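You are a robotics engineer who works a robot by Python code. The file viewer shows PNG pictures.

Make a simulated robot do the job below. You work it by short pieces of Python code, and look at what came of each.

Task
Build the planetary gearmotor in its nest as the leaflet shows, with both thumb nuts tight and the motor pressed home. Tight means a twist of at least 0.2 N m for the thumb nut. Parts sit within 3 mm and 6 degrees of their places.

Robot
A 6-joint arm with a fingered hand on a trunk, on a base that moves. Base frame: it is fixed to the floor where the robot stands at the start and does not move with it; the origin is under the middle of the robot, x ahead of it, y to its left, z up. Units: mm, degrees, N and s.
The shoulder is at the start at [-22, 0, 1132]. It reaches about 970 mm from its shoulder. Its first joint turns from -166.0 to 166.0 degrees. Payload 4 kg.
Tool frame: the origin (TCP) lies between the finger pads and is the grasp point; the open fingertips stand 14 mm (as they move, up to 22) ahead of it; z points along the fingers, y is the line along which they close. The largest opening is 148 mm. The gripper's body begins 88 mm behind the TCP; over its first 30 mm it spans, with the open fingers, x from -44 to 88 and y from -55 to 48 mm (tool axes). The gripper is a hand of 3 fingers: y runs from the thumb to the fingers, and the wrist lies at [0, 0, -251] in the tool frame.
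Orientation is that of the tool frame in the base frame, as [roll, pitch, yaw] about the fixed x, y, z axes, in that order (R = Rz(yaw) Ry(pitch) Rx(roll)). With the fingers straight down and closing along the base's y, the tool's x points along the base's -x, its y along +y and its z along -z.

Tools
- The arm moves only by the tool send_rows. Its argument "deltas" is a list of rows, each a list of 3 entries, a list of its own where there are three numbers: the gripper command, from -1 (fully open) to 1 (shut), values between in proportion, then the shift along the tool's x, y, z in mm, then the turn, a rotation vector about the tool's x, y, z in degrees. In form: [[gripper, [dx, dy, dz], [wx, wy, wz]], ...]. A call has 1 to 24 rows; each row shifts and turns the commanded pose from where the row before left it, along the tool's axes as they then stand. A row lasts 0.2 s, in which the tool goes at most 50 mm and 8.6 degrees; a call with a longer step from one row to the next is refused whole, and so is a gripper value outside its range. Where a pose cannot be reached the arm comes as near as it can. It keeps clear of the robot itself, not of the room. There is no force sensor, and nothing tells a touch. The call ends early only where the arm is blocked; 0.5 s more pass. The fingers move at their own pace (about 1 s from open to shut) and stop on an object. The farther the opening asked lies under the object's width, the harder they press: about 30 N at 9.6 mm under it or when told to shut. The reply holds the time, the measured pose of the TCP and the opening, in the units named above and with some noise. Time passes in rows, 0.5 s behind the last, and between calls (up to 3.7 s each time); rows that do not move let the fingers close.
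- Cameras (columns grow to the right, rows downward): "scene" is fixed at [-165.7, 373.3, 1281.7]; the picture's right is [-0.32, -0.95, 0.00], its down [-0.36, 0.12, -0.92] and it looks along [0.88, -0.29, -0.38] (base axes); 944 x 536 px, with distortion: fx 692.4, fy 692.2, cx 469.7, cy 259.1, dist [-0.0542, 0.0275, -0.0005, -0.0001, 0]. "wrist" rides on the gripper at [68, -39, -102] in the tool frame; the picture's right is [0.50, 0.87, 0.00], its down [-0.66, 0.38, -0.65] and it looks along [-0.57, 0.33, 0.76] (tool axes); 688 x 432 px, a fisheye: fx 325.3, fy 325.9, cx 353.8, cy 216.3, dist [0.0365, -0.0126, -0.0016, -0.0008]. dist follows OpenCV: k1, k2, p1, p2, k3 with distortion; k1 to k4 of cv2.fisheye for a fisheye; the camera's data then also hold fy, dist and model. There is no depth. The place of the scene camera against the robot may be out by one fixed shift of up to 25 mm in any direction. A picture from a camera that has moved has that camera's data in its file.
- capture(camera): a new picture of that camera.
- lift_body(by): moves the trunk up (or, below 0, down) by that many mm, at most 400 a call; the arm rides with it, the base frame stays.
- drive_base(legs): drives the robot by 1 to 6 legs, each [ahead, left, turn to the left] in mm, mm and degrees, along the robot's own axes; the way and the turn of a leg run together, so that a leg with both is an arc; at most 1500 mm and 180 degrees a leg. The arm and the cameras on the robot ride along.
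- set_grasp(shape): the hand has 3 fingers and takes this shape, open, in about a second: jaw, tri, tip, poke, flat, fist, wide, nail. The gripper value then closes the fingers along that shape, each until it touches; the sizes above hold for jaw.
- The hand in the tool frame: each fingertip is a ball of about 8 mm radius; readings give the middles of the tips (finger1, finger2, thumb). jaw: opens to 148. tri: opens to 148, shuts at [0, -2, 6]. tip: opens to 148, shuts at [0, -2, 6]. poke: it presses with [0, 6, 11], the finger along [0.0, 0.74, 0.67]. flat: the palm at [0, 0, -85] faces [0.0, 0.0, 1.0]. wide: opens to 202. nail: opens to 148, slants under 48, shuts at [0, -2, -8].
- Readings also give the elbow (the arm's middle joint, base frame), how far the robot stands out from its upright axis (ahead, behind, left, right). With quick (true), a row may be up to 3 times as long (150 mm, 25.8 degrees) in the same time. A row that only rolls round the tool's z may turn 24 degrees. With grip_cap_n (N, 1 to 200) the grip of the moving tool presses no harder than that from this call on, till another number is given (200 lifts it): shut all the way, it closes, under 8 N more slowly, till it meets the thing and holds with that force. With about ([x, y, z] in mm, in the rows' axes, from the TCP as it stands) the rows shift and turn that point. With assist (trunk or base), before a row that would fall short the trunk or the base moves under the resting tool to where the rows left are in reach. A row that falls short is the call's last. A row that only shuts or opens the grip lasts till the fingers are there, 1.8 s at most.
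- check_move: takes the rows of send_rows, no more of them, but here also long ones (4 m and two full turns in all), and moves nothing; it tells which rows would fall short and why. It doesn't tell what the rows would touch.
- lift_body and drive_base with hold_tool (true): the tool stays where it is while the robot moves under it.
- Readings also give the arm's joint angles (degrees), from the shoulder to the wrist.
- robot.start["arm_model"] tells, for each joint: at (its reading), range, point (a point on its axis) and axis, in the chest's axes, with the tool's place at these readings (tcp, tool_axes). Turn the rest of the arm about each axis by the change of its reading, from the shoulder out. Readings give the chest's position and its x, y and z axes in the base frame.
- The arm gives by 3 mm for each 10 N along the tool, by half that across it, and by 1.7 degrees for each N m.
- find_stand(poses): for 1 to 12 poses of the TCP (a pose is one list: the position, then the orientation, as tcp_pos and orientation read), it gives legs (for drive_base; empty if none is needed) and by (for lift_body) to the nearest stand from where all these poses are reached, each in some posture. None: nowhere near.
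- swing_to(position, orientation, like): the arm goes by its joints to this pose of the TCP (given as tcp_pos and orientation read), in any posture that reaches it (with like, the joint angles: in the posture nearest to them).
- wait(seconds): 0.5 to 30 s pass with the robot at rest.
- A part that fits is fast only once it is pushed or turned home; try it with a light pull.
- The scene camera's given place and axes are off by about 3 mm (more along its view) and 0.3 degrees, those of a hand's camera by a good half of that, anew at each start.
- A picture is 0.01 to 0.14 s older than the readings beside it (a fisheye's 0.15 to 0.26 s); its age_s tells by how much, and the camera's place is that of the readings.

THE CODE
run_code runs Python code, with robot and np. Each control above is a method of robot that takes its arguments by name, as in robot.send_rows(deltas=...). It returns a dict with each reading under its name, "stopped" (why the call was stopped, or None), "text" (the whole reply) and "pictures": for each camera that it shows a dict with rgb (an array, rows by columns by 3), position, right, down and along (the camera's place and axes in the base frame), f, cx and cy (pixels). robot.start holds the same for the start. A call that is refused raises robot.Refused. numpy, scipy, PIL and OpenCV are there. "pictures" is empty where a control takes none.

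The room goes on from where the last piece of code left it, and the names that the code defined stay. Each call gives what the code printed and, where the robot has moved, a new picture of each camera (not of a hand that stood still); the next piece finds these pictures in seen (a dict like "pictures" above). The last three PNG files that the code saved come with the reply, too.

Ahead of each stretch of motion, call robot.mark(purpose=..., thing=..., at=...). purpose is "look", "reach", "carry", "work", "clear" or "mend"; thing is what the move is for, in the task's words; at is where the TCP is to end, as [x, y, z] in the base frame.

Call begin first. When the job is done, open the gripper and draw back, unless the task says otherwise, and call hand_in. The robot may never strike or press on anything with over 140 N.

Request:
begin()

```text
The code runs in /workdir/runs/start0.
time: 0.0
tcp_pos: [346.1, -221.7, 1019.7]
orientation: [179.9, 0.0, 179.9]
width: 147.8
shape: jaw
fingertips: [[70.8, 40.4, 6.0], [-70.5, 41.2, 5.6], [-0.2, -82.3, 6.6]]
joint angles: [32.4, 11.7, 0.0, 115.0, 5.3, 47.3, -125.7]
elbow: [117.4, -61.0, 1476.6]
trunk travel left (down, up): [-281.0, 36.0]
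robot x, y, heading: [-3.0, 1.3, -0.1]
stands out: [429.0, 273.0, 348.0, 312.0]
chest position: [-52.3, -1.3, 1135.6]
chest axes: [[0.9921, 0.0, -0.1256], [0.0, 1.0, 0.0], [0.1256, 0.0, 0.9921]]
at 0 s; pictures: scene, wrist
```

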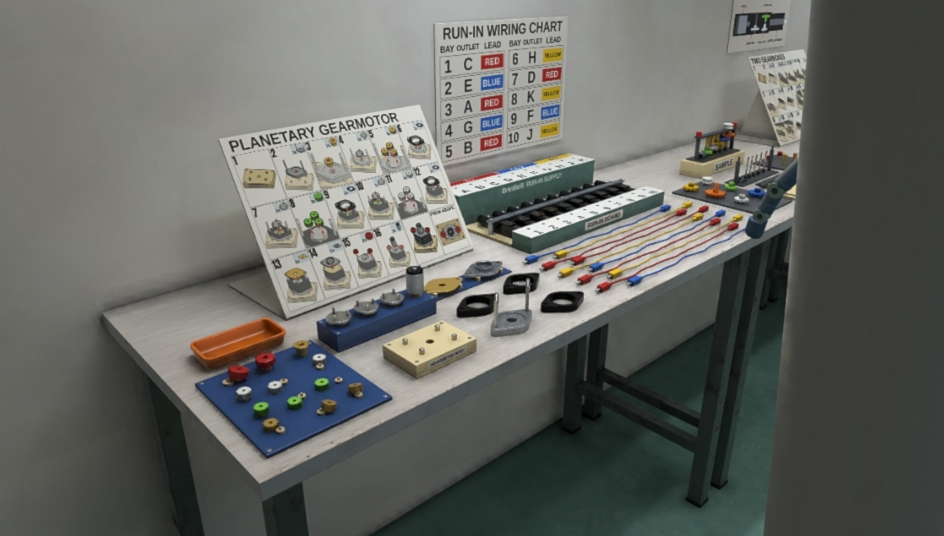

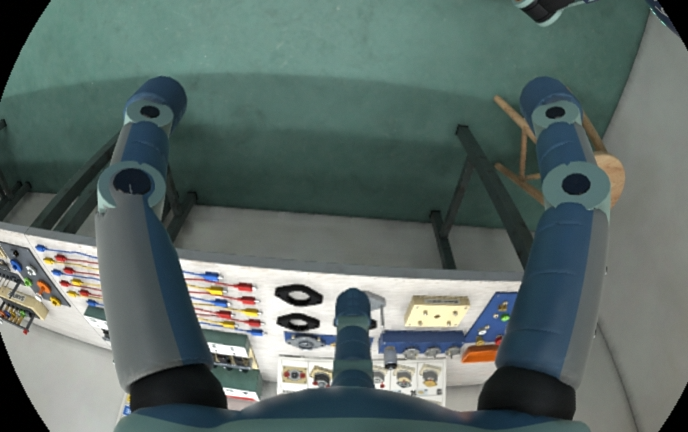

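```python
import cv2, json
from PIL import Image
s=robot.start
print(s.keys())
print({k:v for k,v in s.items() if k not in('pictures',)})
for k,p in s['pictures'].items():
    print(k,{a:b for a,b in p.items() if a!='rgb'})
im=s['pictures']['scene']['rgb']
def crop(im,x0,y0,x1,y1,sc,name):
    c=im[y0:y1,x0:x1]
    c=cv2.resize(c,None,fx=sc,fy=sc,interpolation=cv2.INTER_CUBIC)
    Image.fromarray(c).save(name)
crop(im,210,95,490,325,5,'a.png')
crop(im,180,240,600,470,4,'b.png')
```

```text
dict_keys(['stopped', 'text', 'time', 'tcp_pos', 'orientation', 'width', 'shape', 'fingertips', 'joint angles', 'elbow', 'trunk travel left (down, up)', 'robot x, y, heading', 'stands out', 'chest position', 'chest axes', 'pictures', 'arm_model'])
{'stopped': None, 'text': 'time: 0.0\ntcp_pos: [346.1, -221.7, 1019.7]\norientation: [179.9, 0.0, 179.9]\nwidth: 147.8\nshape: jaw\nfingertips: [[70.8, 40.4, 6.0], [-70.5, 41.2, 5.6], [-0.2, -82.3, 6.6]]\njoint angles: [32.4, 11.7, 0.0, 115.0, 5.3, 47.3, -125.7]\nelbow: [117.4, -61.0, 1476.6]\ntrunk travel left (down, up): [-281.0, 36.0]\nrobot x, y, heading: [-3.0, 1.3, -0.1]\nstands out: [429.0, 273.0, 348.0, 312.0]\nchest position: [-52.3, -1.3, 1135.6]\nchest axes: [[0.9921, 0.0, -0.1256], [0.0, 1.0, 0.0], [0.1256, 0.0, 0.9921]]', 'time': 0.0, 'tcp_pos': [346.1, -221.7, 1019.7], 'orientation': [179.9, 0.0, 179.9], 'width': 147.8, 'shape': 'jaw', 'fingertips': [[70.8, 40.4, 6.0], [-70.5, 41.2, 5.6], [-0.2, -82.3, 6.6]], 'joint angles': [32.4, 11.7, 0.0, 115.0, 5.3, 47.3, -125.7], 'elbow': [117.4, -61.0, 1476.6], 'trunk travel left (down, up)': [-281.0, 36.0], 'robot x, y, heading': [-3.0, 1.3, -0.1], 'stands out': [429.0, 273.0, 348.0, 312.0], 'chest position': [-52.3, -1.3, 1135.6], 'chest axes': [[0.9921, 0.0, -0.1256], [0.0, 1.0, 0.0],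 [0.1256, 0.0, 0.9921]], 'arm_model': {'at': [32.38, 11.75, 0.0, 114.98, 5.25, 47.29, -125.75], 'range': [[-164.0, 164.0], [-84.0, 118.0], [0.0, 0.0], [2.0, 147.0], [-164.0, 164.0], [-115.0, 115.0], [-172.0, 172.0]], 'point': [[30.0, 0.0, -167.5], [30.0, 0.0, 0.0], [49.3, -12.2, 110.0], [125.8, -60.8, 358.8], [219.9, -120.4, 323.2], [378.9, -221.3, 182.6], [387.7, -221.3, 113.2]], 'axis': [[0.0, 0.0, -1.0], [0.5356, 0.8445, 0.0], [0.0, 0.0, 0.0], [0.5356, 0.8445, 0.0], [0.6768, -0.4293, -0.598], [0.5796, 0.8116, 0.0734], [0.1256, 0.0, -0.9921]], 'slides': [False, False, False, False, False, False, False], 'tcp': [410.4, -221.3, -66.1], 'tool_axes': [[-0.9921, 0.0, -0.1256], [0.0, 1.0, 0.0], [0.1256, 0.0, -0.9921]]}}
scene {'position': array([-165.7,  373.3, 1281.7]), 'right': array([-0.3163, -0.9486,  0.    ]), 'down': array([-0.362 ,  0.1207, -0.9243]), 'along': array([ 0.8769, -0.2924, -0.3816]), 'f': 692.4, 'cx': 469.7, 'cy': 259.1, 'fy': 692.2, 'dist': array([-0.0542,  0.0275, -0.0005, -0.0001,  0.    ]), 'model': 'radial', 'age_s': 0.033}
wrist {'position': array([ 279.9, -260. , 1121.7]), 'right': array([-5.00e-01,  8.66e-01, -8.00e-04]), 'down': array([0.6547, 0.3786, 0.6543]), 'along': array([ 0.567 ,  0.3266, -0.7563]), 'f': 325.3, 'cx': 353.8, 'cy': 216.3, 'fy': 325.9, 'dist': array([ 0.0365, -0.0126, -0.0016, -0.0008]), 'model': 'fisheye', 'age_s': 0.237}
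at 0 s; pictures: a.png, b.png
```

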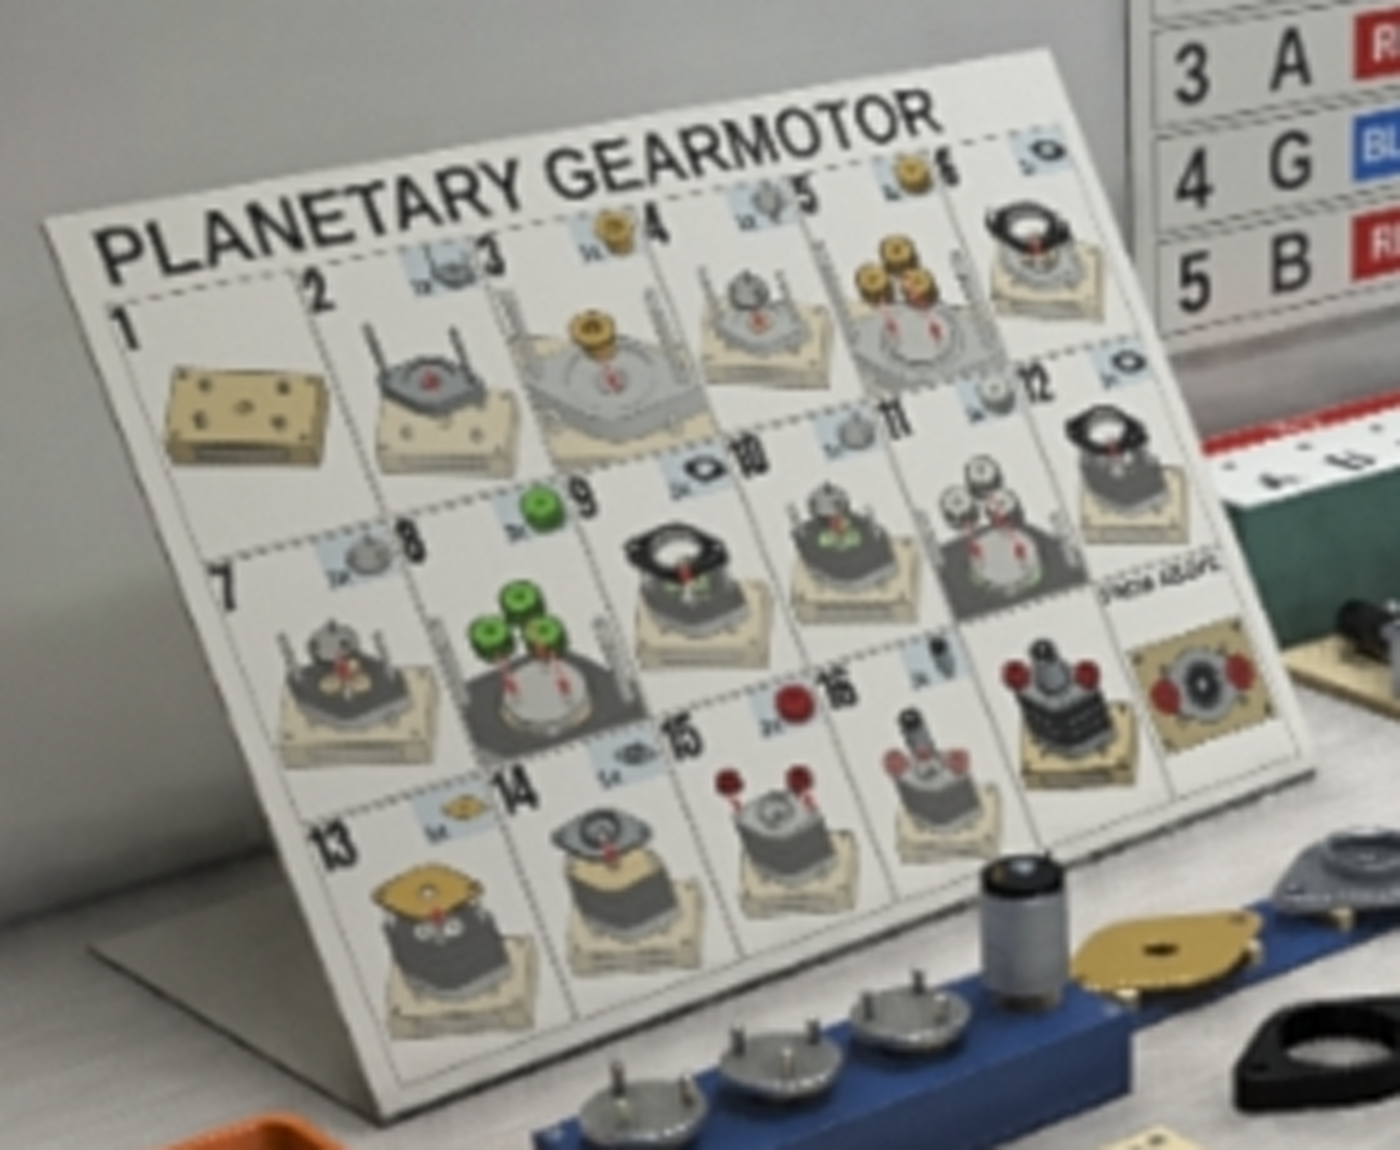

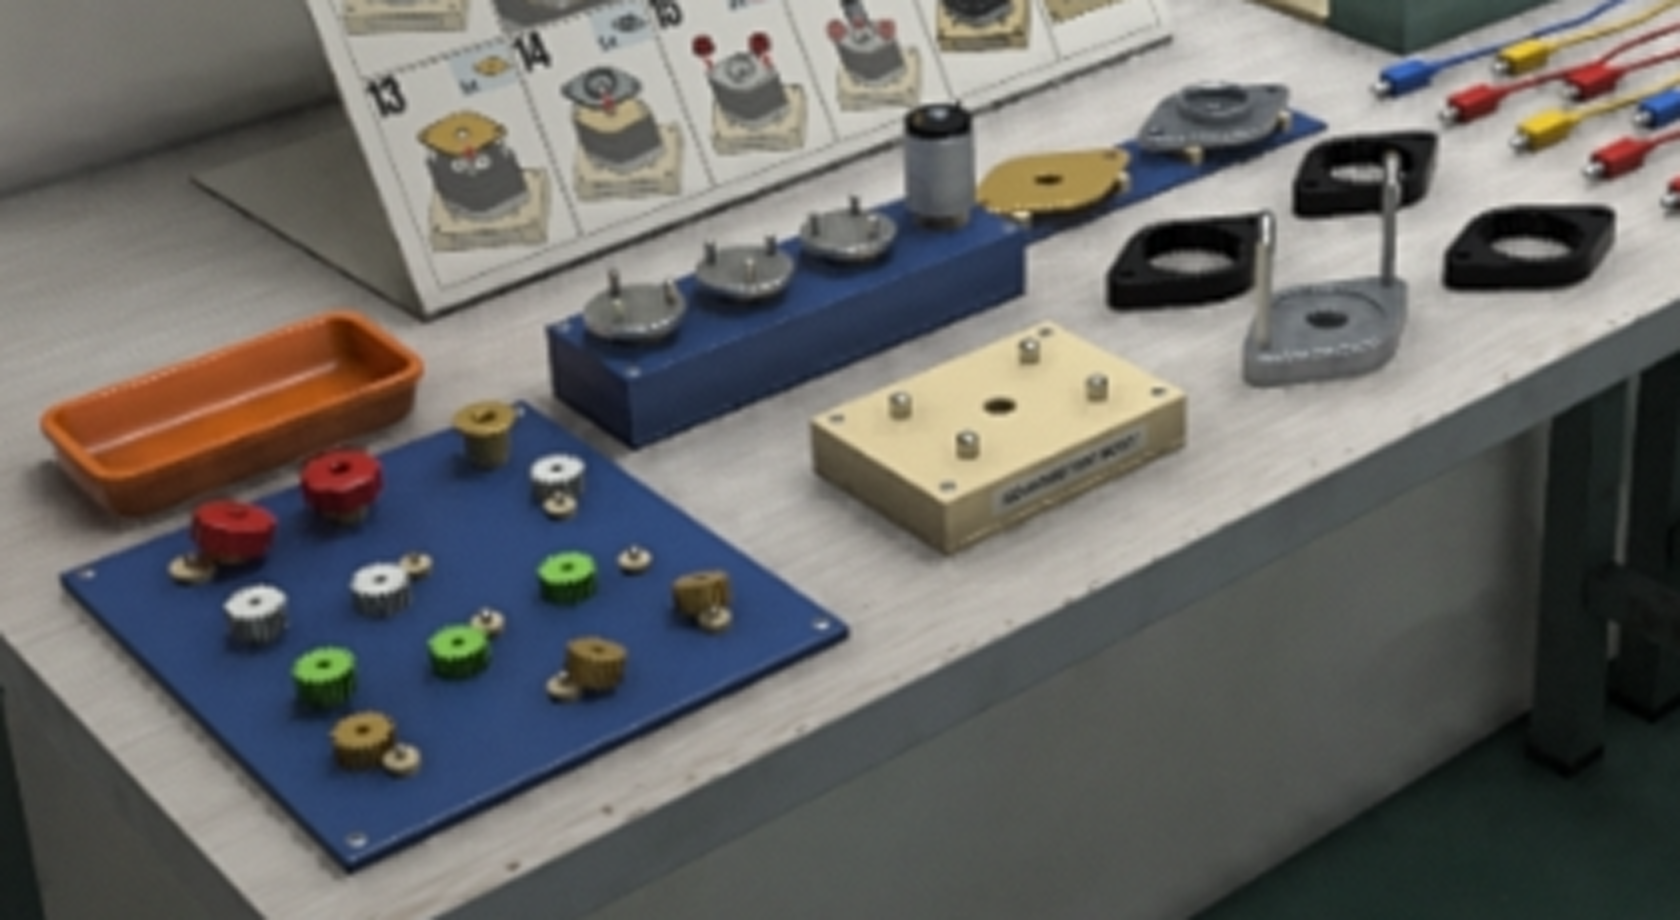

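```python
def cap(cam,n=1):
    ims=[]
    for i in range(n):
        r=robot.capture(camera=cam)
        p=r['pictures'][cam]
        ims.append(p['rgb'].astype(np.float32))
    p=dict(p); p['rgb']=np.clip(np.mean(ims,0)+0.5,0,255).astype(np.uint8); p['f32']=np.mean(ims,0)
    p['r']={k:v for k,v in r.items() if k!='pictures'}
    return p
S0=cap('scene',12)
W0=cap('wrist',6)
print(S0['r']['text'])
def crop(im,x0,y0,x1,y1,sc,name,gamma=1.0):
    c=im[y0:y1,x0:x1].astype(np.float32)
    c=cv2.resize(c,None,fx=sc,fy=sc,interpolation=cv2.INTER_LANCZOS4)
    c=255*(np.clip(c,0,255)/255)**gamma
    Image.fromarray(c.astype(np.uint8)).save(name)
crop(S0['f32'],300,235,600,385,6,'a.png',0.7)
crop(S0['f32'],185,325,400,465,8,'b.png',0.8)
crop(W0['f32'],250,260,540,400,6,'c.png',0.8)
```

```text
taken
at 0 s; pictures: a.png, b.png, c.png
```

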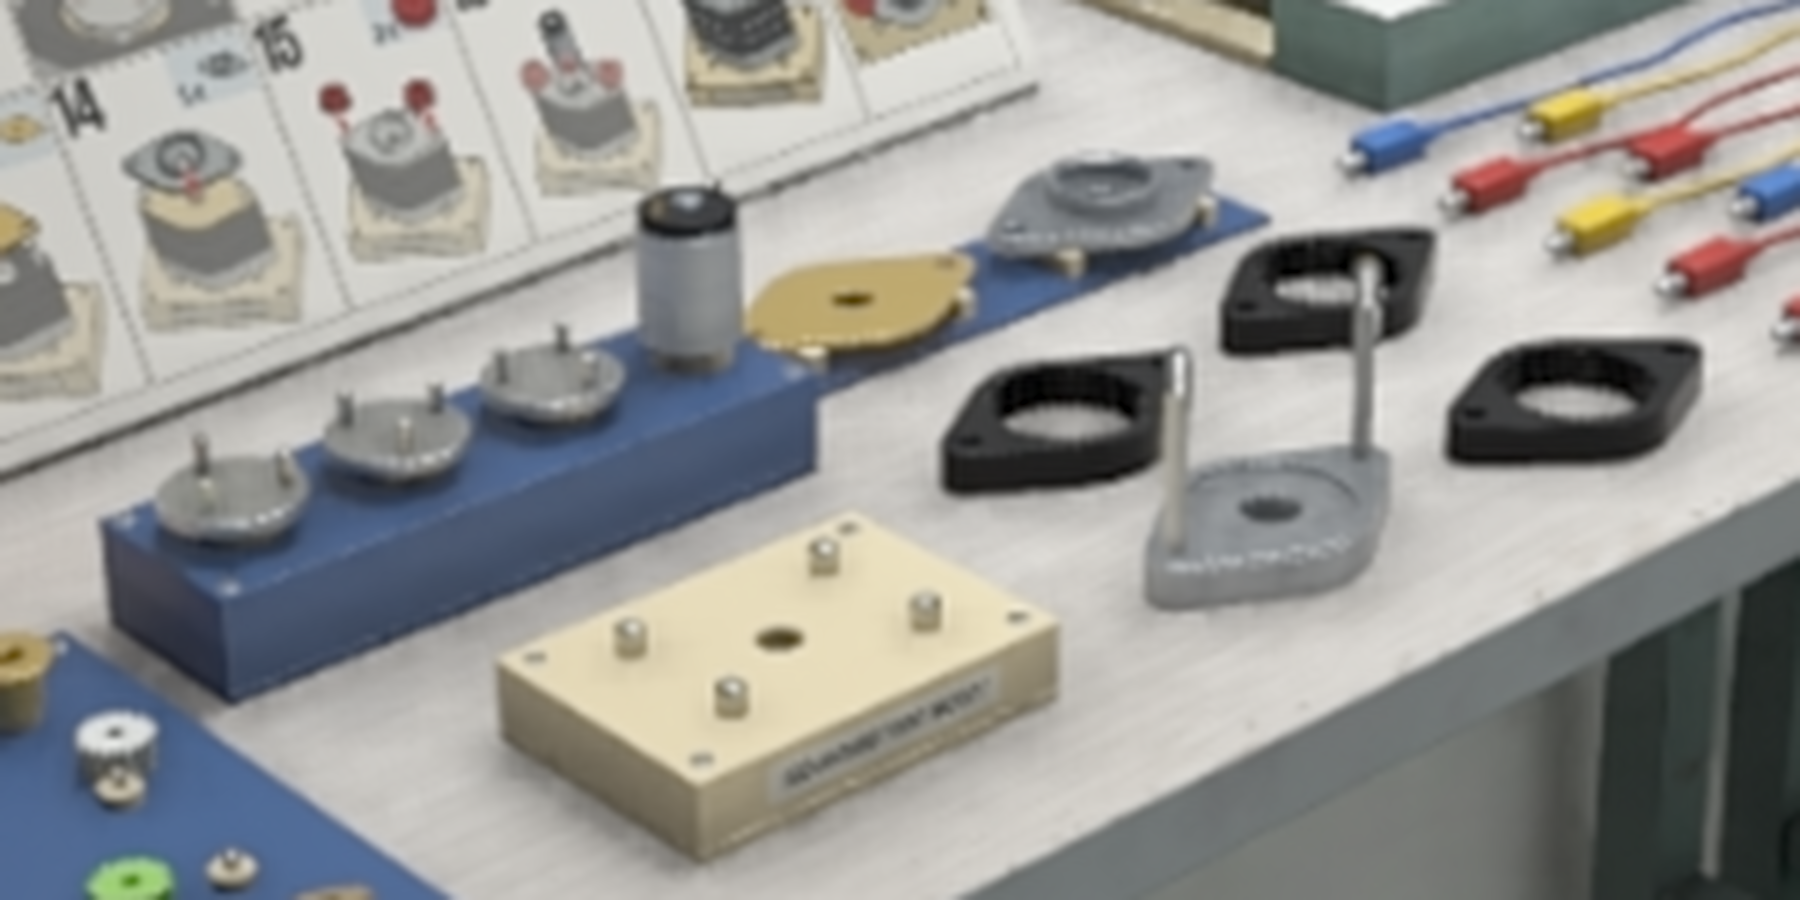

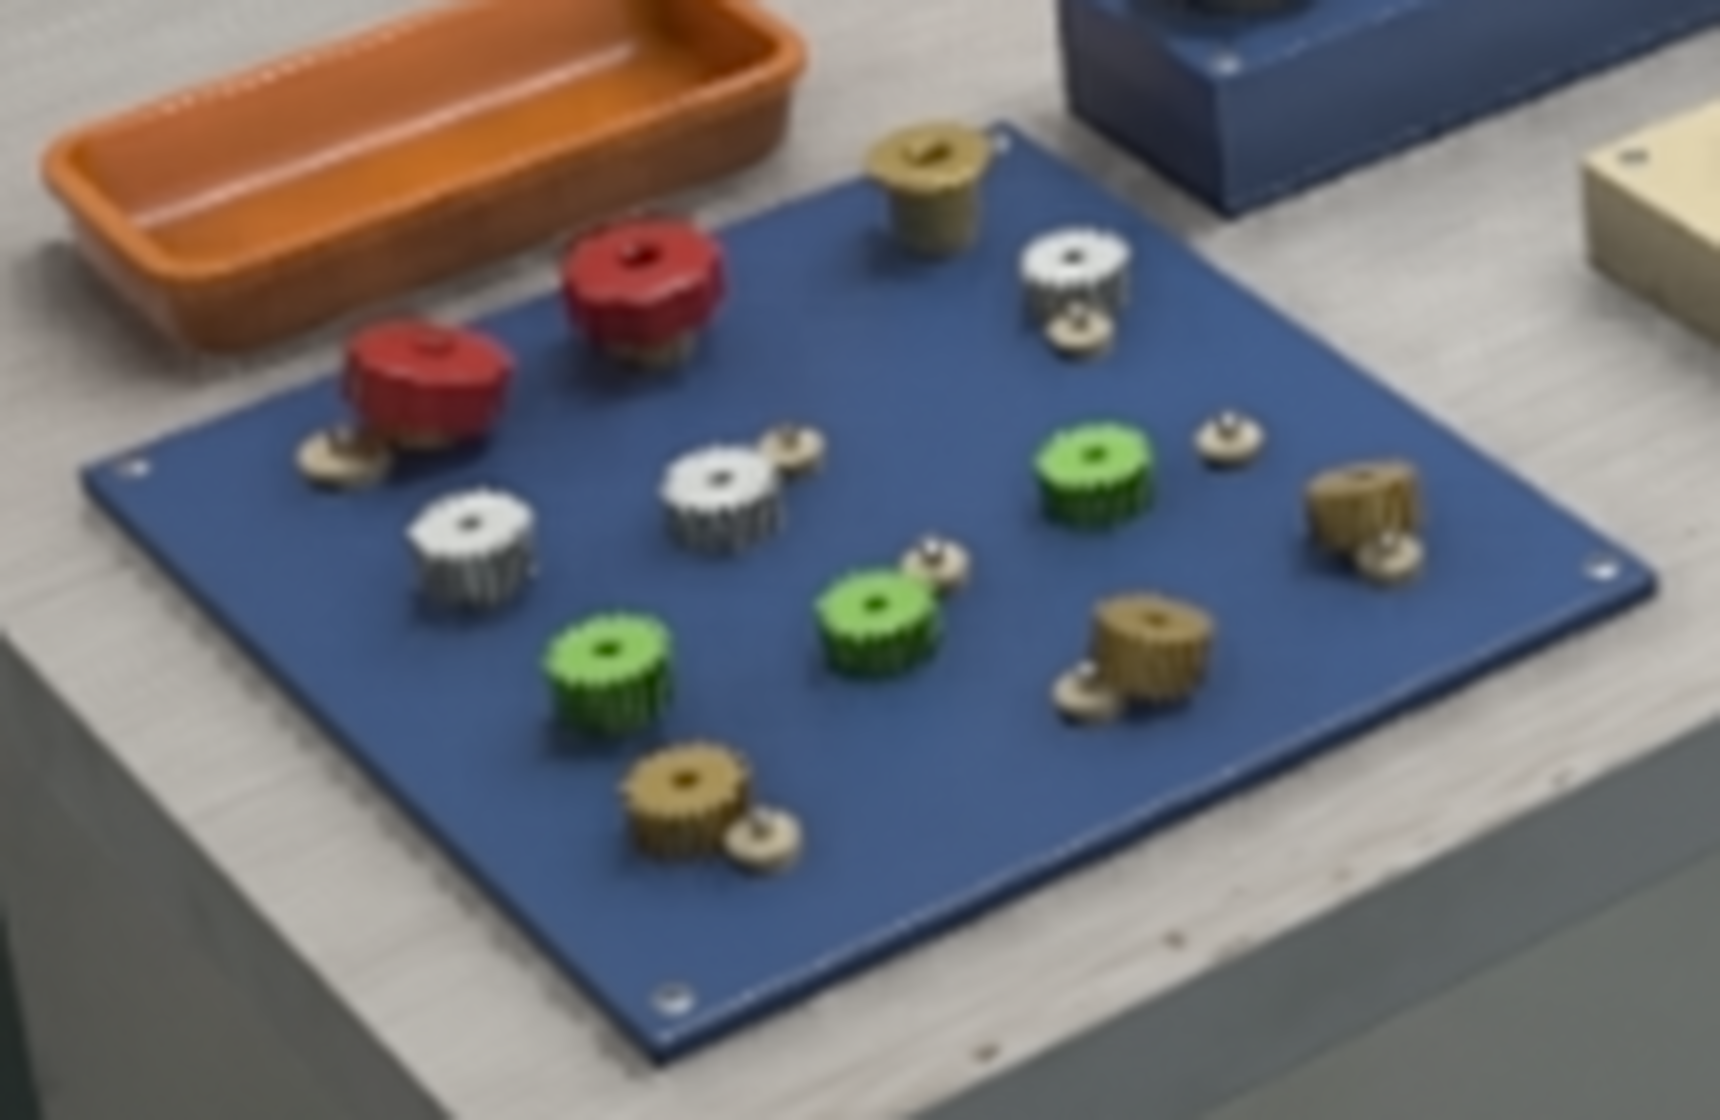

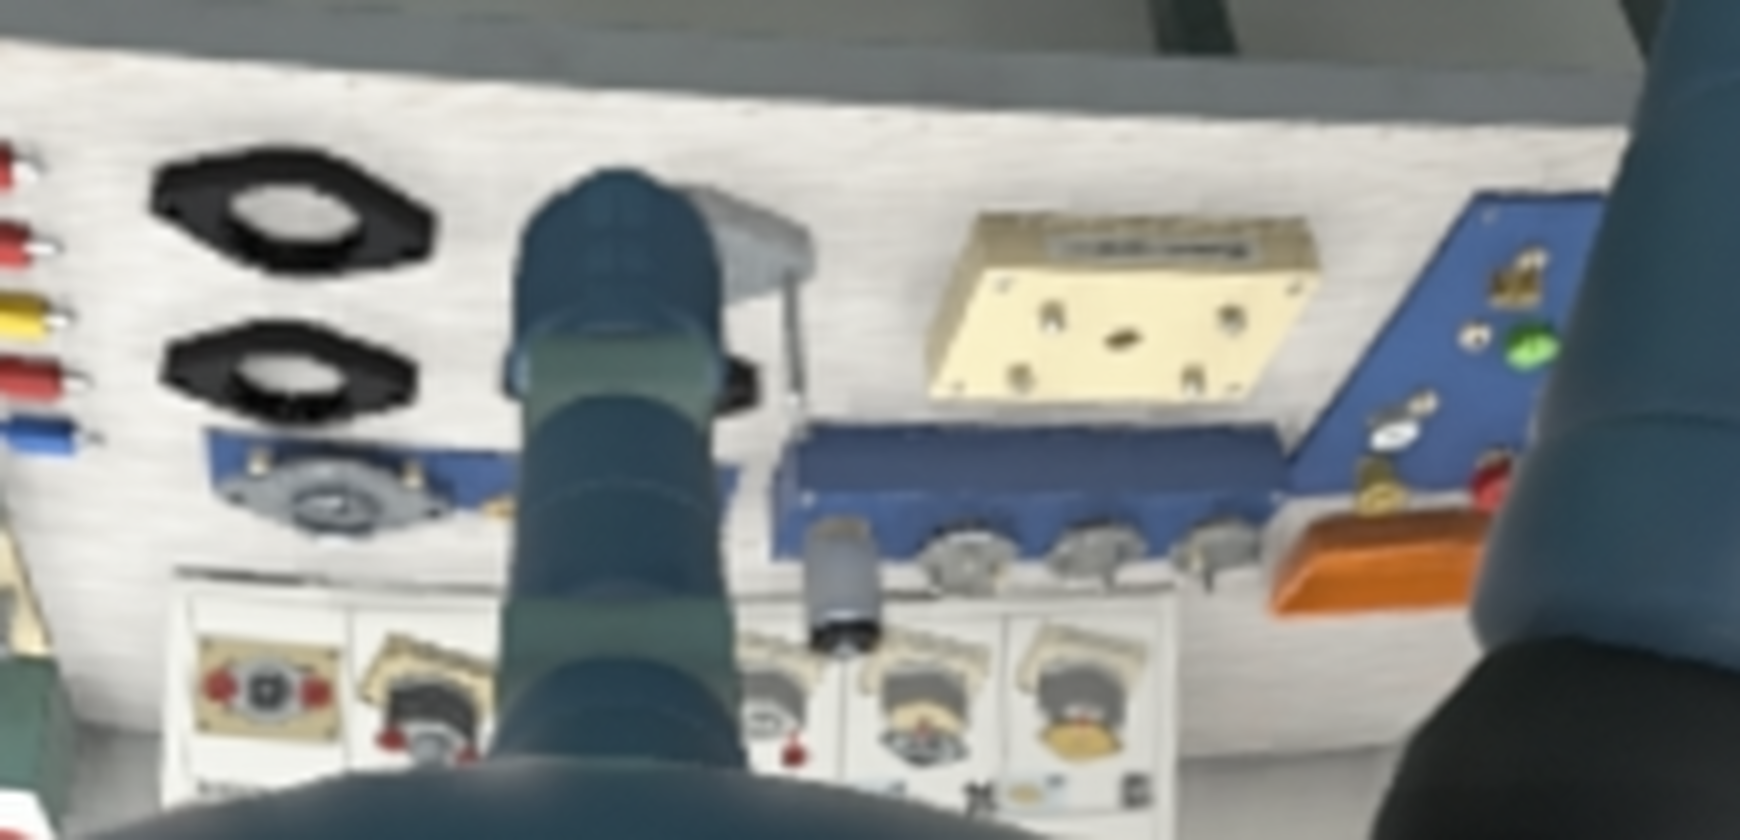

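```python
from scipy.spatial.transform import Rotation as Rot
from scipy.optimize import least_squares
np.set_printoptions(precision=2,suppress=True,linewidth=160)
def camR(p):
    M=np.stack([p['right'],p['down'],p['along']],1).astype(float)
    u,_,vt=np.linalg.svd(M); return u@vt
def Kof(p): return np.array([[p['f'],0,p['cx']],[0,p['fy'],p['cy']],[0,0,1.]])
def ray(p,uv):
    uv=np.array(uv,float).reshape(-1,1,2)
    if p['model']=='fisheye':
        x=(uv[:,0,0]-p['cx'])/p['f']; y=(uv[:,0,1]-p['cy'])/p['fy']
        td=np.hypot(x,y); th=td.copy(); k=p['dist']
        for i in range(20):
            t2=th*th; th=td/(1+k[0]*t2+k[1]*t2**2+k[2]*t2**3+k[3]*t2**4)
        s=np.sin(th)/np.maximum(td,1e-9)
        d=np.stack([x*s,y*s,np.cos(th)],1)
    else:
        n=cv2.undistortPoints(uv,Kof(p),p['dist']).reshape(-1,2)
        d=np.c_[n,np.ones(len(n))]; d/=np.linalg.norm(d,axis=1)[:,None]
    return d@camR(p).T
def proj(p,X):
    X=np.array(X,float).reshape(-1,3)
    c=(X-p['position'])@camR(p)
    if p['model']=='fisheye':
        r=np.hypot(c[:,0],c[:,1]); th=np.arctan2(r,c[:,2]); k=p['dist']; t2=th*th
        td=th*(1+k[0]*t2+k[1]*t2**2+k[2]*t2**3+k[3]*t2**4)
        s=td/np.maximum(r,1e-9)
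        return np.stack([p['cx']+p['f']*c[:,0]*s,p['cy']+p['fy']*c[:,1]*s],1)
    uv,_=cv2.projectPoints(c,np.zeros(3),np.zeros(3),Kof(p),p['dist'])
    return uv.reshape(-1,2)
def onz(p,uv,z):
    d=ray(p,uv); t=(z-p['position'][2])/d[:,2]
    X=p['position']+d*t[:,None]
    return X[0] if len(X)==1 else X
def tri(obs):
    A=np.zeros((3,3));b=np.zeros(3);L=[]
    for p,uv in obs:
        d=ray(p,uv)[0]; M=np.eye(3)-np.outer(d,d); A+=M;b+=M@p['position'];L.append((M,p['position']))
    X=np.linalg.solve(A,b)
    return X,[round(float(np.linalg.norm(M@(X-o))),2) for M,o in L]
def c2p(x0,y0,sc):
    return lambda u,v:(x0+(u+0.5)/sc-0.5,y0+(v+0.5)/sc-0.5)
sa=c2p(300,235,6); sb=c2p(185,325,8); wc=c2p(250,260,6)
pairs={'nesthole':(sa(779,638),wc(1122,339)),
'nest scr FL':(sa(701,759),wc(1296,289)),
'nest scr FR':(sa(1018,617),wc(1004,285)),
'nest scr BL':(sa(535,657),wc(1234,388)),
'nest scr BR':(sa(848,528),wc(957,388)),
'nest botFL':(sa(703,860),wc(1305,217)),
'nest botFR':(sa(1058,697),wc(979,213)),
'motor top':(sa(688,200),wc(845,645)),
'mat FR':(sb(1603,570),wc(1491,216)),
'green':(sb(1094,455),wc(1532,350)),
'white':(sb(1073,257),wc(1394,436)),
'bush':(sb(928,153),wc(1384,498)),
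'mplate':(sa(1101,187),wc(335,505)),
'block scr FR':(sa(795,372),wc(808,498)),
}
for k,(a,b) in pairs.items():
    print(k,*tri([(S0,a),(W0,b)]))
```

```text
nesthole [672.47 152.86 794.13] [4.25, 4.25]
nest scr FL [622.49 184.71 795.4 ] [4.11, 4.11]
nest scr FR [663.74  95.89 794.58] [4.15, 4.15]
nest scr BL [678.77 210.49 795.66] [4.37, 4.37]
nest scr BR [721.37 121.73 794.33] [3.98, 3.98]
nest botFL [613.56 186.69 773.42] [5.23, 5.23]
nest botFR [660.41  86.61 772.52] [4.38, 4.38]
motor top [815.32 137.88 847.96] [3.49, 3.49]
mat FR [576.78 238.33 780.18] [4.0, 4.0]
green [621.94 312.61 788.59] [4.38, 4.38]
white [688.03 308.06 788.55] [3.76, 3.76]
bush [715.21 329.2  797.94] [4.03, 4.03]
mplate [923.18 -16.64 785.96] [5.03, 5.03]
block scr FR [799.22 113.9  801.38] [3.61, 3.61]
at 0 s; pictures: none, as the robot has not moved
```

```python
rough={
'housing':onz(S0,sa(1270,508),782),'stud1':onz(S0,sa(1175,548),783),'stud2':onz(S0,sa(1362,456),783),
'ringA':onz(S0,sa(1070,400),783),'ringB':onz(S0,sa(1330,268),783),'ringC':onz(S0,sa(1578,382),783),
'gold':onz(S0,sa(853,299),784),'mplate':onz(S0,sa(1101,187),786),
'c1':onz(S0,sa(232,490),812),'c2':onz(S0,sa(397,432),812),'c3':onz(S0,sa(553,376),812),
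'motor':onz(S0,sa(688,203),848),'nest':onz(S0,sa(779,638),794),
'b1':onz(S0,sb(685,779),786),'b2':onz(S0,sb(1156,620),788),'b3':onz(S0,sb(1365,476),788),
'g1':onz(S0,sb(607,649),789),'g2':onz(S0,sb(876,603),786),'g3':onz(S0,sb(1094,455),786),
'w1':onz(S0,sb(471,522),789),'w2':onz(S0,sb(720,478),786),'w3':onz(S0,sb(1073,257),786),
'n1':onz(S0,sb(432,345),795),'n2':onz(S0,sb(640,256),797),'bush':onz(S0,sb(928,153),798),
'edgeL':onz(S0,(262,483),772),'edgeR':onz(S0,(700,262),772),
'leafL':onz(S0,(287,319),772),'leafR':onz(S0,(473,250),772)}
e=rough['edgeR']-rough['edgeL']; ang=np.degrees(np.arctan2(e[0],-e[1])); print('bench heading',ang)
n_=np.array([np.cos(np.radians(ang)),np.sin(np.radians(ang)),0]); t_=np.array([-n_[1],n_[0],0])
for k,v in rough.items(): print(k,v,round(v@n_),round(v@t_))
def ori(yaw): return [180,0,yaw]
poses=[list(rough[k]+[0,0,dz])+ori(180+ang) for k,dz in [('mplate',0),('mplate',100),('ringC',0),('n1',0),('b1',0),('nest',0),('nest',150),('motor',60),('c1',0)]]
r=robot.find_stand(poses=[[float(x) for x in p] for p in poses]); print(r)
```

```text
bench heading 24.58823884364668
housing [728.17   6.77 782.  ] 665 -297
stud1 [713.48  38.65 783.  ] 665 -262
stud2 [746.57 -26.85 783.  ] 668 -335
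ringA [803.53  35.86 783.  ] 746 -302
ringB [863.11 -65.6  783.  ] 758 -419
ringC [ 769.62 -101.29  783.  ] 658 -412
gold [884.31  74.17 784.  ] 835 -301
mplate [935.29 -19.68 786.  ] 842 -407
c1 [764.34 268.84 812.  ] 807 -74
c2 [783.55 224.03 812.  ] 806 -122
c3 [803.4  179.12 812.  ] 805 -171
motor [821.94 136.92 848.  ] 804 -217
nest [681.07 151.93 794.  ] 683 -145
b1 [562.85 382.84 786.  ] 671 114
b2 [580.16 309.78 788.  ] 656 40
b3 [611.   271.59 788.  ] 669 -7
g1 [596.93 392.13 789.  ] 706 108
g2 [601.56 350.99 786.  ] 693 69
g3 [634.31 312.61 786.  ] 707 20
w1 [640.37 411.2  789.  ] 753 107
w2 [646.26 371.97 786.  ] 742 69
w3 [699.98 307.86 786.  ] 765 -11
n1 [688.36 415.36 795.  ] 799 91
n2 [704.18 380.26 797.  ] 799 53
bush [723.47 329.41 798.  ] 795 -1
edgeL [471.27 399.   772.  ] 595 167
edgeR [ 851.6  -432.15  772.  ] 595 -747
leafL [859.56 339.58 772.  ] 923 -49
leafR [1048.55  -38.51  772.  ] 937 -471
{'stopped': None, 'text': 'legs: [[375.0, 0.0, 0.0]]\nby: 0.0', 'legs': [[375.0, 0.0, 0.0]], 'by': 0.0, 'pictures': {}}
at 0 s; pictures: scene, wrist
```

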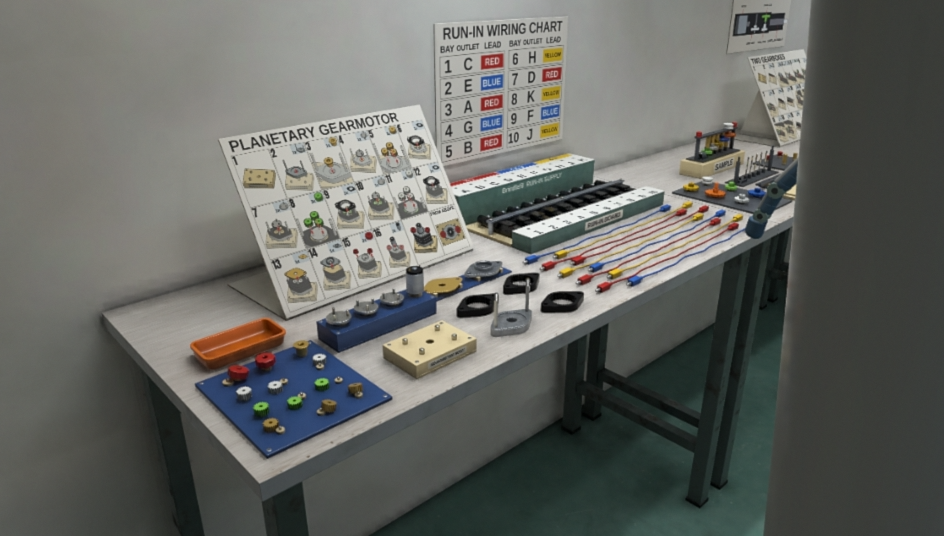

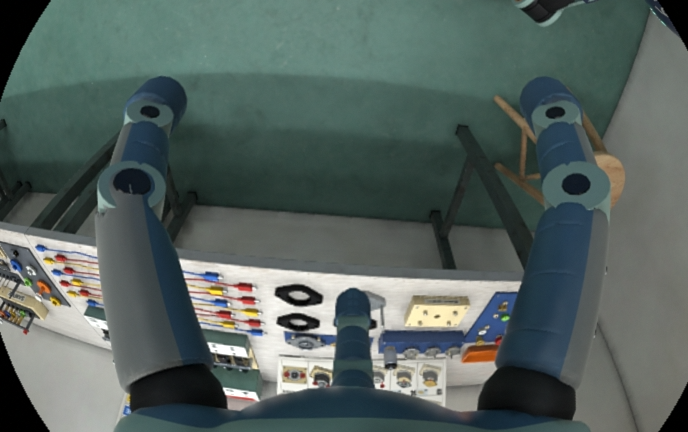

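```python
print(S0['r'].keys())
for i in range(5):
    p=robot.capture(camera='wrist')['pictures']['wrist']; print(p['position'],np.round(p['along'],4).tolist(),p['age_s'])
AM=robot.start['arm_model']
def fk(q,chest_p,chest_ax):
    R=np.eye(3);t=np.zeros(3)
    for i in range(7):
        a=np.array(AM['axis'][i],float)
        if np.linalg.norm(a)<.5: continue
        a/=np.linalg.norm(a); pt=np.array(AM['point'][i],float)
        Ri=Rot.from_rotvec(a*np.radians(q[i]-AM['at'][i])).as_matrix()
        t=t+R@(pt-Ri@pt); R=R@Ri
    C=np.array(chest_ax).T
    return np.array(chest_p)+C@(R@np.array(AM['tcp'])+t), C@R@np.array(AM['tool_axes']).T
def Rof(o): return Rot.from_euler('xyz',o,degrees=True).as_matrix()
def ik(p,R,q0,chest_p,chest_ax):
    idx=[0,1,3,4,5,6]; rg=np.array(AM['range'])[idx]
    def f(x):
        q=np.zeros(7);q[idx]=x
        a,B=fk(q,chest_p,chest_ax)
        return np.r_[a-p,200*Rot.from_matrix(B@R.T).as_rotvec()]
    s=least_squares(f,np.clip(np.array(q0)[idx],rg[:,0]+.1,rg[:,1]-.1),bounds=(rg[:,0],rg[:,1]))
    q=np.zeros(7);q[idx]=s.x
    return q,np.linalg.norm(s.fun)
st=robot.start
print(fk(st['joint angles'],st['chest position'],st['chest axes']))
Rz=lambda a:Rot.from_euler('z',a,degrees=True).as_matrix()
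for U in (230,260):
    base=U*n_-175*t_
    cp=base+Rz(ang)@(np.array(st['chest position'])-[-3,1.3,0]); ca=(Rz(ang)@np.array(st['chest axes']).T).T
    print(U,base)
    for k,dz in [('mplate',10),('mplate',100),('ringC',0),('w1',0),('n1',0),('b2',0),('nest',0),('nest',150),('motor',60),('c1',0)]:
        print(' ',k,*ik(rough[k]+[-8,0,dz],Rof([180,0,180+ang]),st['joint angles'],cp,ca))
print('stool feet',onz(W0,(497,98),0),onz(W0,(497,168),0),'legs',onz(W0,(463,128),0),onz(W0,(435,214),0),onz(W0,(190,196),0),'wheel',onz(W0,(545,22),0))
```

```text
dict_keys(['stopped', 'text', 'taken'])
[ 279.9 -260.  1121.7] [0.567, 0.3266, -0.7563] 0.237
[ 279.9 -260.  1121.7] [0.567, 0.3266, -0.7563] 0.237
[ 279.9 -260.  1121.7] [0.567, 0.3266, -0.7563] 0.237
[ 279.9 -260.  1121.7] [0.567, 0.3266, -0.7563] 0.237
[ 279.9 -260.  1121.7] [0.567, 0.3266, -0.7563] 0.237
(array([ 346.5 , -222.53, 1018.76]), array([[-1.,  0.,  0.],
       [ 0.,  1.,  0.],
       [-0.,  0., -1.]]))
230 [281.96 -63.43   0.  ]
  mplate [  19.73   63.29    0.     56.79    3.03   53.16 -111.42] 1.3381948107151324e-12
  mplate [  20.06   54.52    0.     59.      2.86   59.73 -111.37] 4.697682217586806e-13
  ringC [  27.27   45.65    0.    103.34    7.89   24.8  -124.27] 2.599826878662598e-12
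  w1 [-27.98  56.03   0.    75.74  -5.06  41.97 -58.46] 2.2591620841385288e-13
  n1 [-24.87  59.82   0.    65.31  -4.05  48.38 -62.61] 3.457399928214258e-11
  b2 [-26.34  44.5    0.   104.8   -7.74  24.43 -56.79] 1.7125071655674645e-13
  nest [ -4.33  41.08   0.   110.34  -1.49  21.39 -84.33] 1.3481740716315935e-13
  nest [ -4.51  22.45   0.   111.15  -0.9   39.22 -84.84] 4.070627895545083e-12
  motor [  3.61  40.34   0.    83.42   0.6   49.04 -93.98] 2.393503585688897e-13
  c1 [-10.26  51.54   0.    79.39  -1.92  41.98 -78.4 ] 2.3824076662659904e-13
260 [309.24 -50.95   0.  ]
  mplate [  20.63   58.67    0.     67.27    3.45   47.36 -112.83] 3.7330122682418567e-13
  mplate [  20.99   49.71    0.     69.17    3.17   54.42 -112.69] 2.7918935052679734e-12
  ringC [  28.91   43.8     0.    108.94    9.66   21.22 -127.74] 7.742188717389383e-14
  w1 [-29.34  53.     0.    83.16  -5.78  37.69 -56.29] 2.294809111052917e-13
  n1 [-26.03  56.04   0.    74.13  -4.6   43.44 -60.81] 2.85885703574045e-13
  b2 [-27.94  42.64   0.   110.39  -9.52  20.85 -53.35] 1.8234887165871454e-13
  nest [ -4.62  39.08   0.   116.37  -1.94  17.38 -83.58] 2.4258632399007096e-13
  nest [ -4.82  19.21   0.   117.19  -1.02  36.41 -84.4 ] 1.0042136761677762e-11
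  motor [  3.81  36.56   0.    91.19   0.67  45.05 -94.26] 3.137772707621427e-11
  c1 [-10.79  48.14   0.    87.36  -2.22  37.43 -77.54] 2.5237181175799183e-13
stool feet [344.36 396.65   0.  ] [576.72 619.27   0.  ] legs [518.86 364.7    0.  ] [921.03 541.89   0.  ] [1395.71 -501.21    0.  ] wheel [  1.12 355.81   0.  ]
at 0 s; pictures: none, as the robot has not moved
```

```python
tgt=220*n_-190*t_
d=(tgt[:2]-[-3,1.3]); th=ang+0.1
h=np.radians(th/2); a=(Rz(-th/2)[:2,:2]@d)/(np.sin(h)/h)
endtcp=tgt+Rz(th)@np.array([349,-223,1020.])
print(tgt,a,endtcp)
robot.mark(purpose='reach',thing='output housing',at=[float(x) for x in endtcp])
r=robot.drive_base(legs=[[float(a[0]),float(a[1]),float(th)]]); print(r['text'])
```

```text
[279.11 -81.23   0.  ] [ 259.95 -142.03] [ 689.35 -138.08 1020.  ]
time: 2.4
tcp_pos: [688.9, -138.4, 1017.5]
orientation: [180.0, 0.0, -155.4]
width: 147.8
shape: jaw
fingertips: [[70.8, 40.4, 6.0], [-70.5, 41.2, 5.6], [-0.2, -82.3, 6.6]]
joint angles: [32.4, 11.7, 0.0, 115.0, 5.3, 47.3, -125.7]
elbow: [412.0, -91.4, 1475.8]
trunk travel left (down, up): [-281.0, 36.0]
robot x, y, heading: [279.6, -85.6, 24.6]
stands out: [430.0, 273.0, 347.0, 312.0]
chest position: [234.6, -106.0, 1135.6]
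chest axes: [[0.9009, 0.4153, -0.1259], [-0.4187, 0.9081, 0.0002], [0.1145, 0.0526, 0.992]]
at 2 s; pictures: scene, wrist
```

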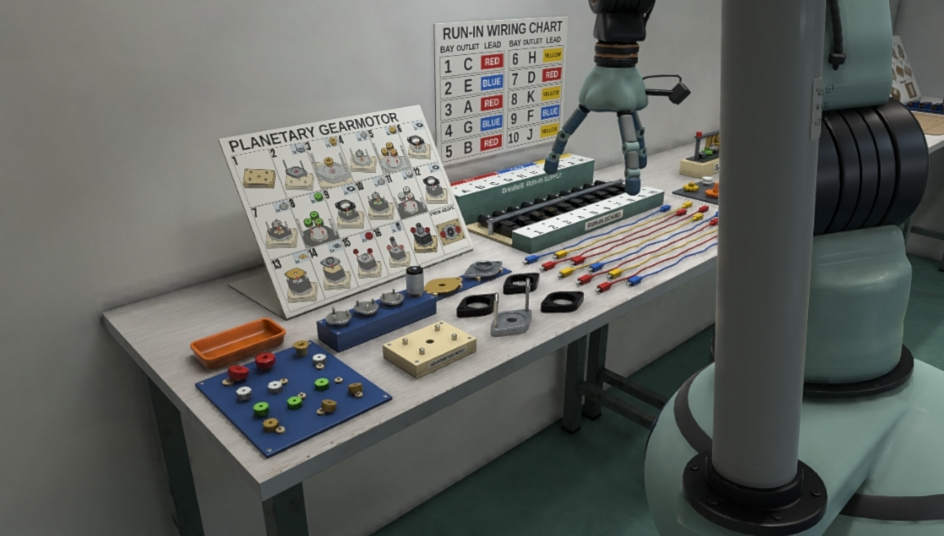

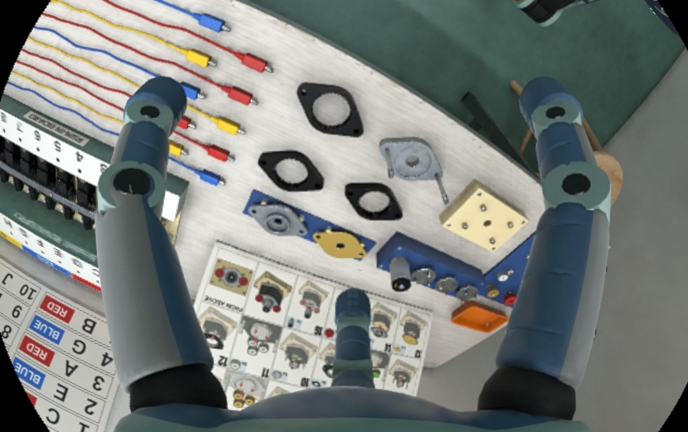

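```python
a=robot.capture(camera='wrist')['pictures']['wrist'];b=robot.capture(camera='wrist')['pictures']['wrist']
print(np.abs(a['rgb'].astype(int)-b['rgb']).mean(), a['position'],b['position'],seen['wrist']['position'])
W1=cap('wrist',6);S1=cap('scene',6)
crop(W1['f32'],235,70,535,320,5,'a.png',0.8)
crop(S1['f32'],520,0,720,210,6,'b.png',0.7)
crop(W1['f32'][::-1,::-1],688-440,432-410,688-190,432-235,6,'c.png',1.2)
```

```text
1.433184395635946 [ 645.3 -203.3 1120.4] [ 645.3 -203.3 1120.4] [ 645.3 -203.3 1120.4]
at 2 s; pictures: a.png, b.png, c.png
```

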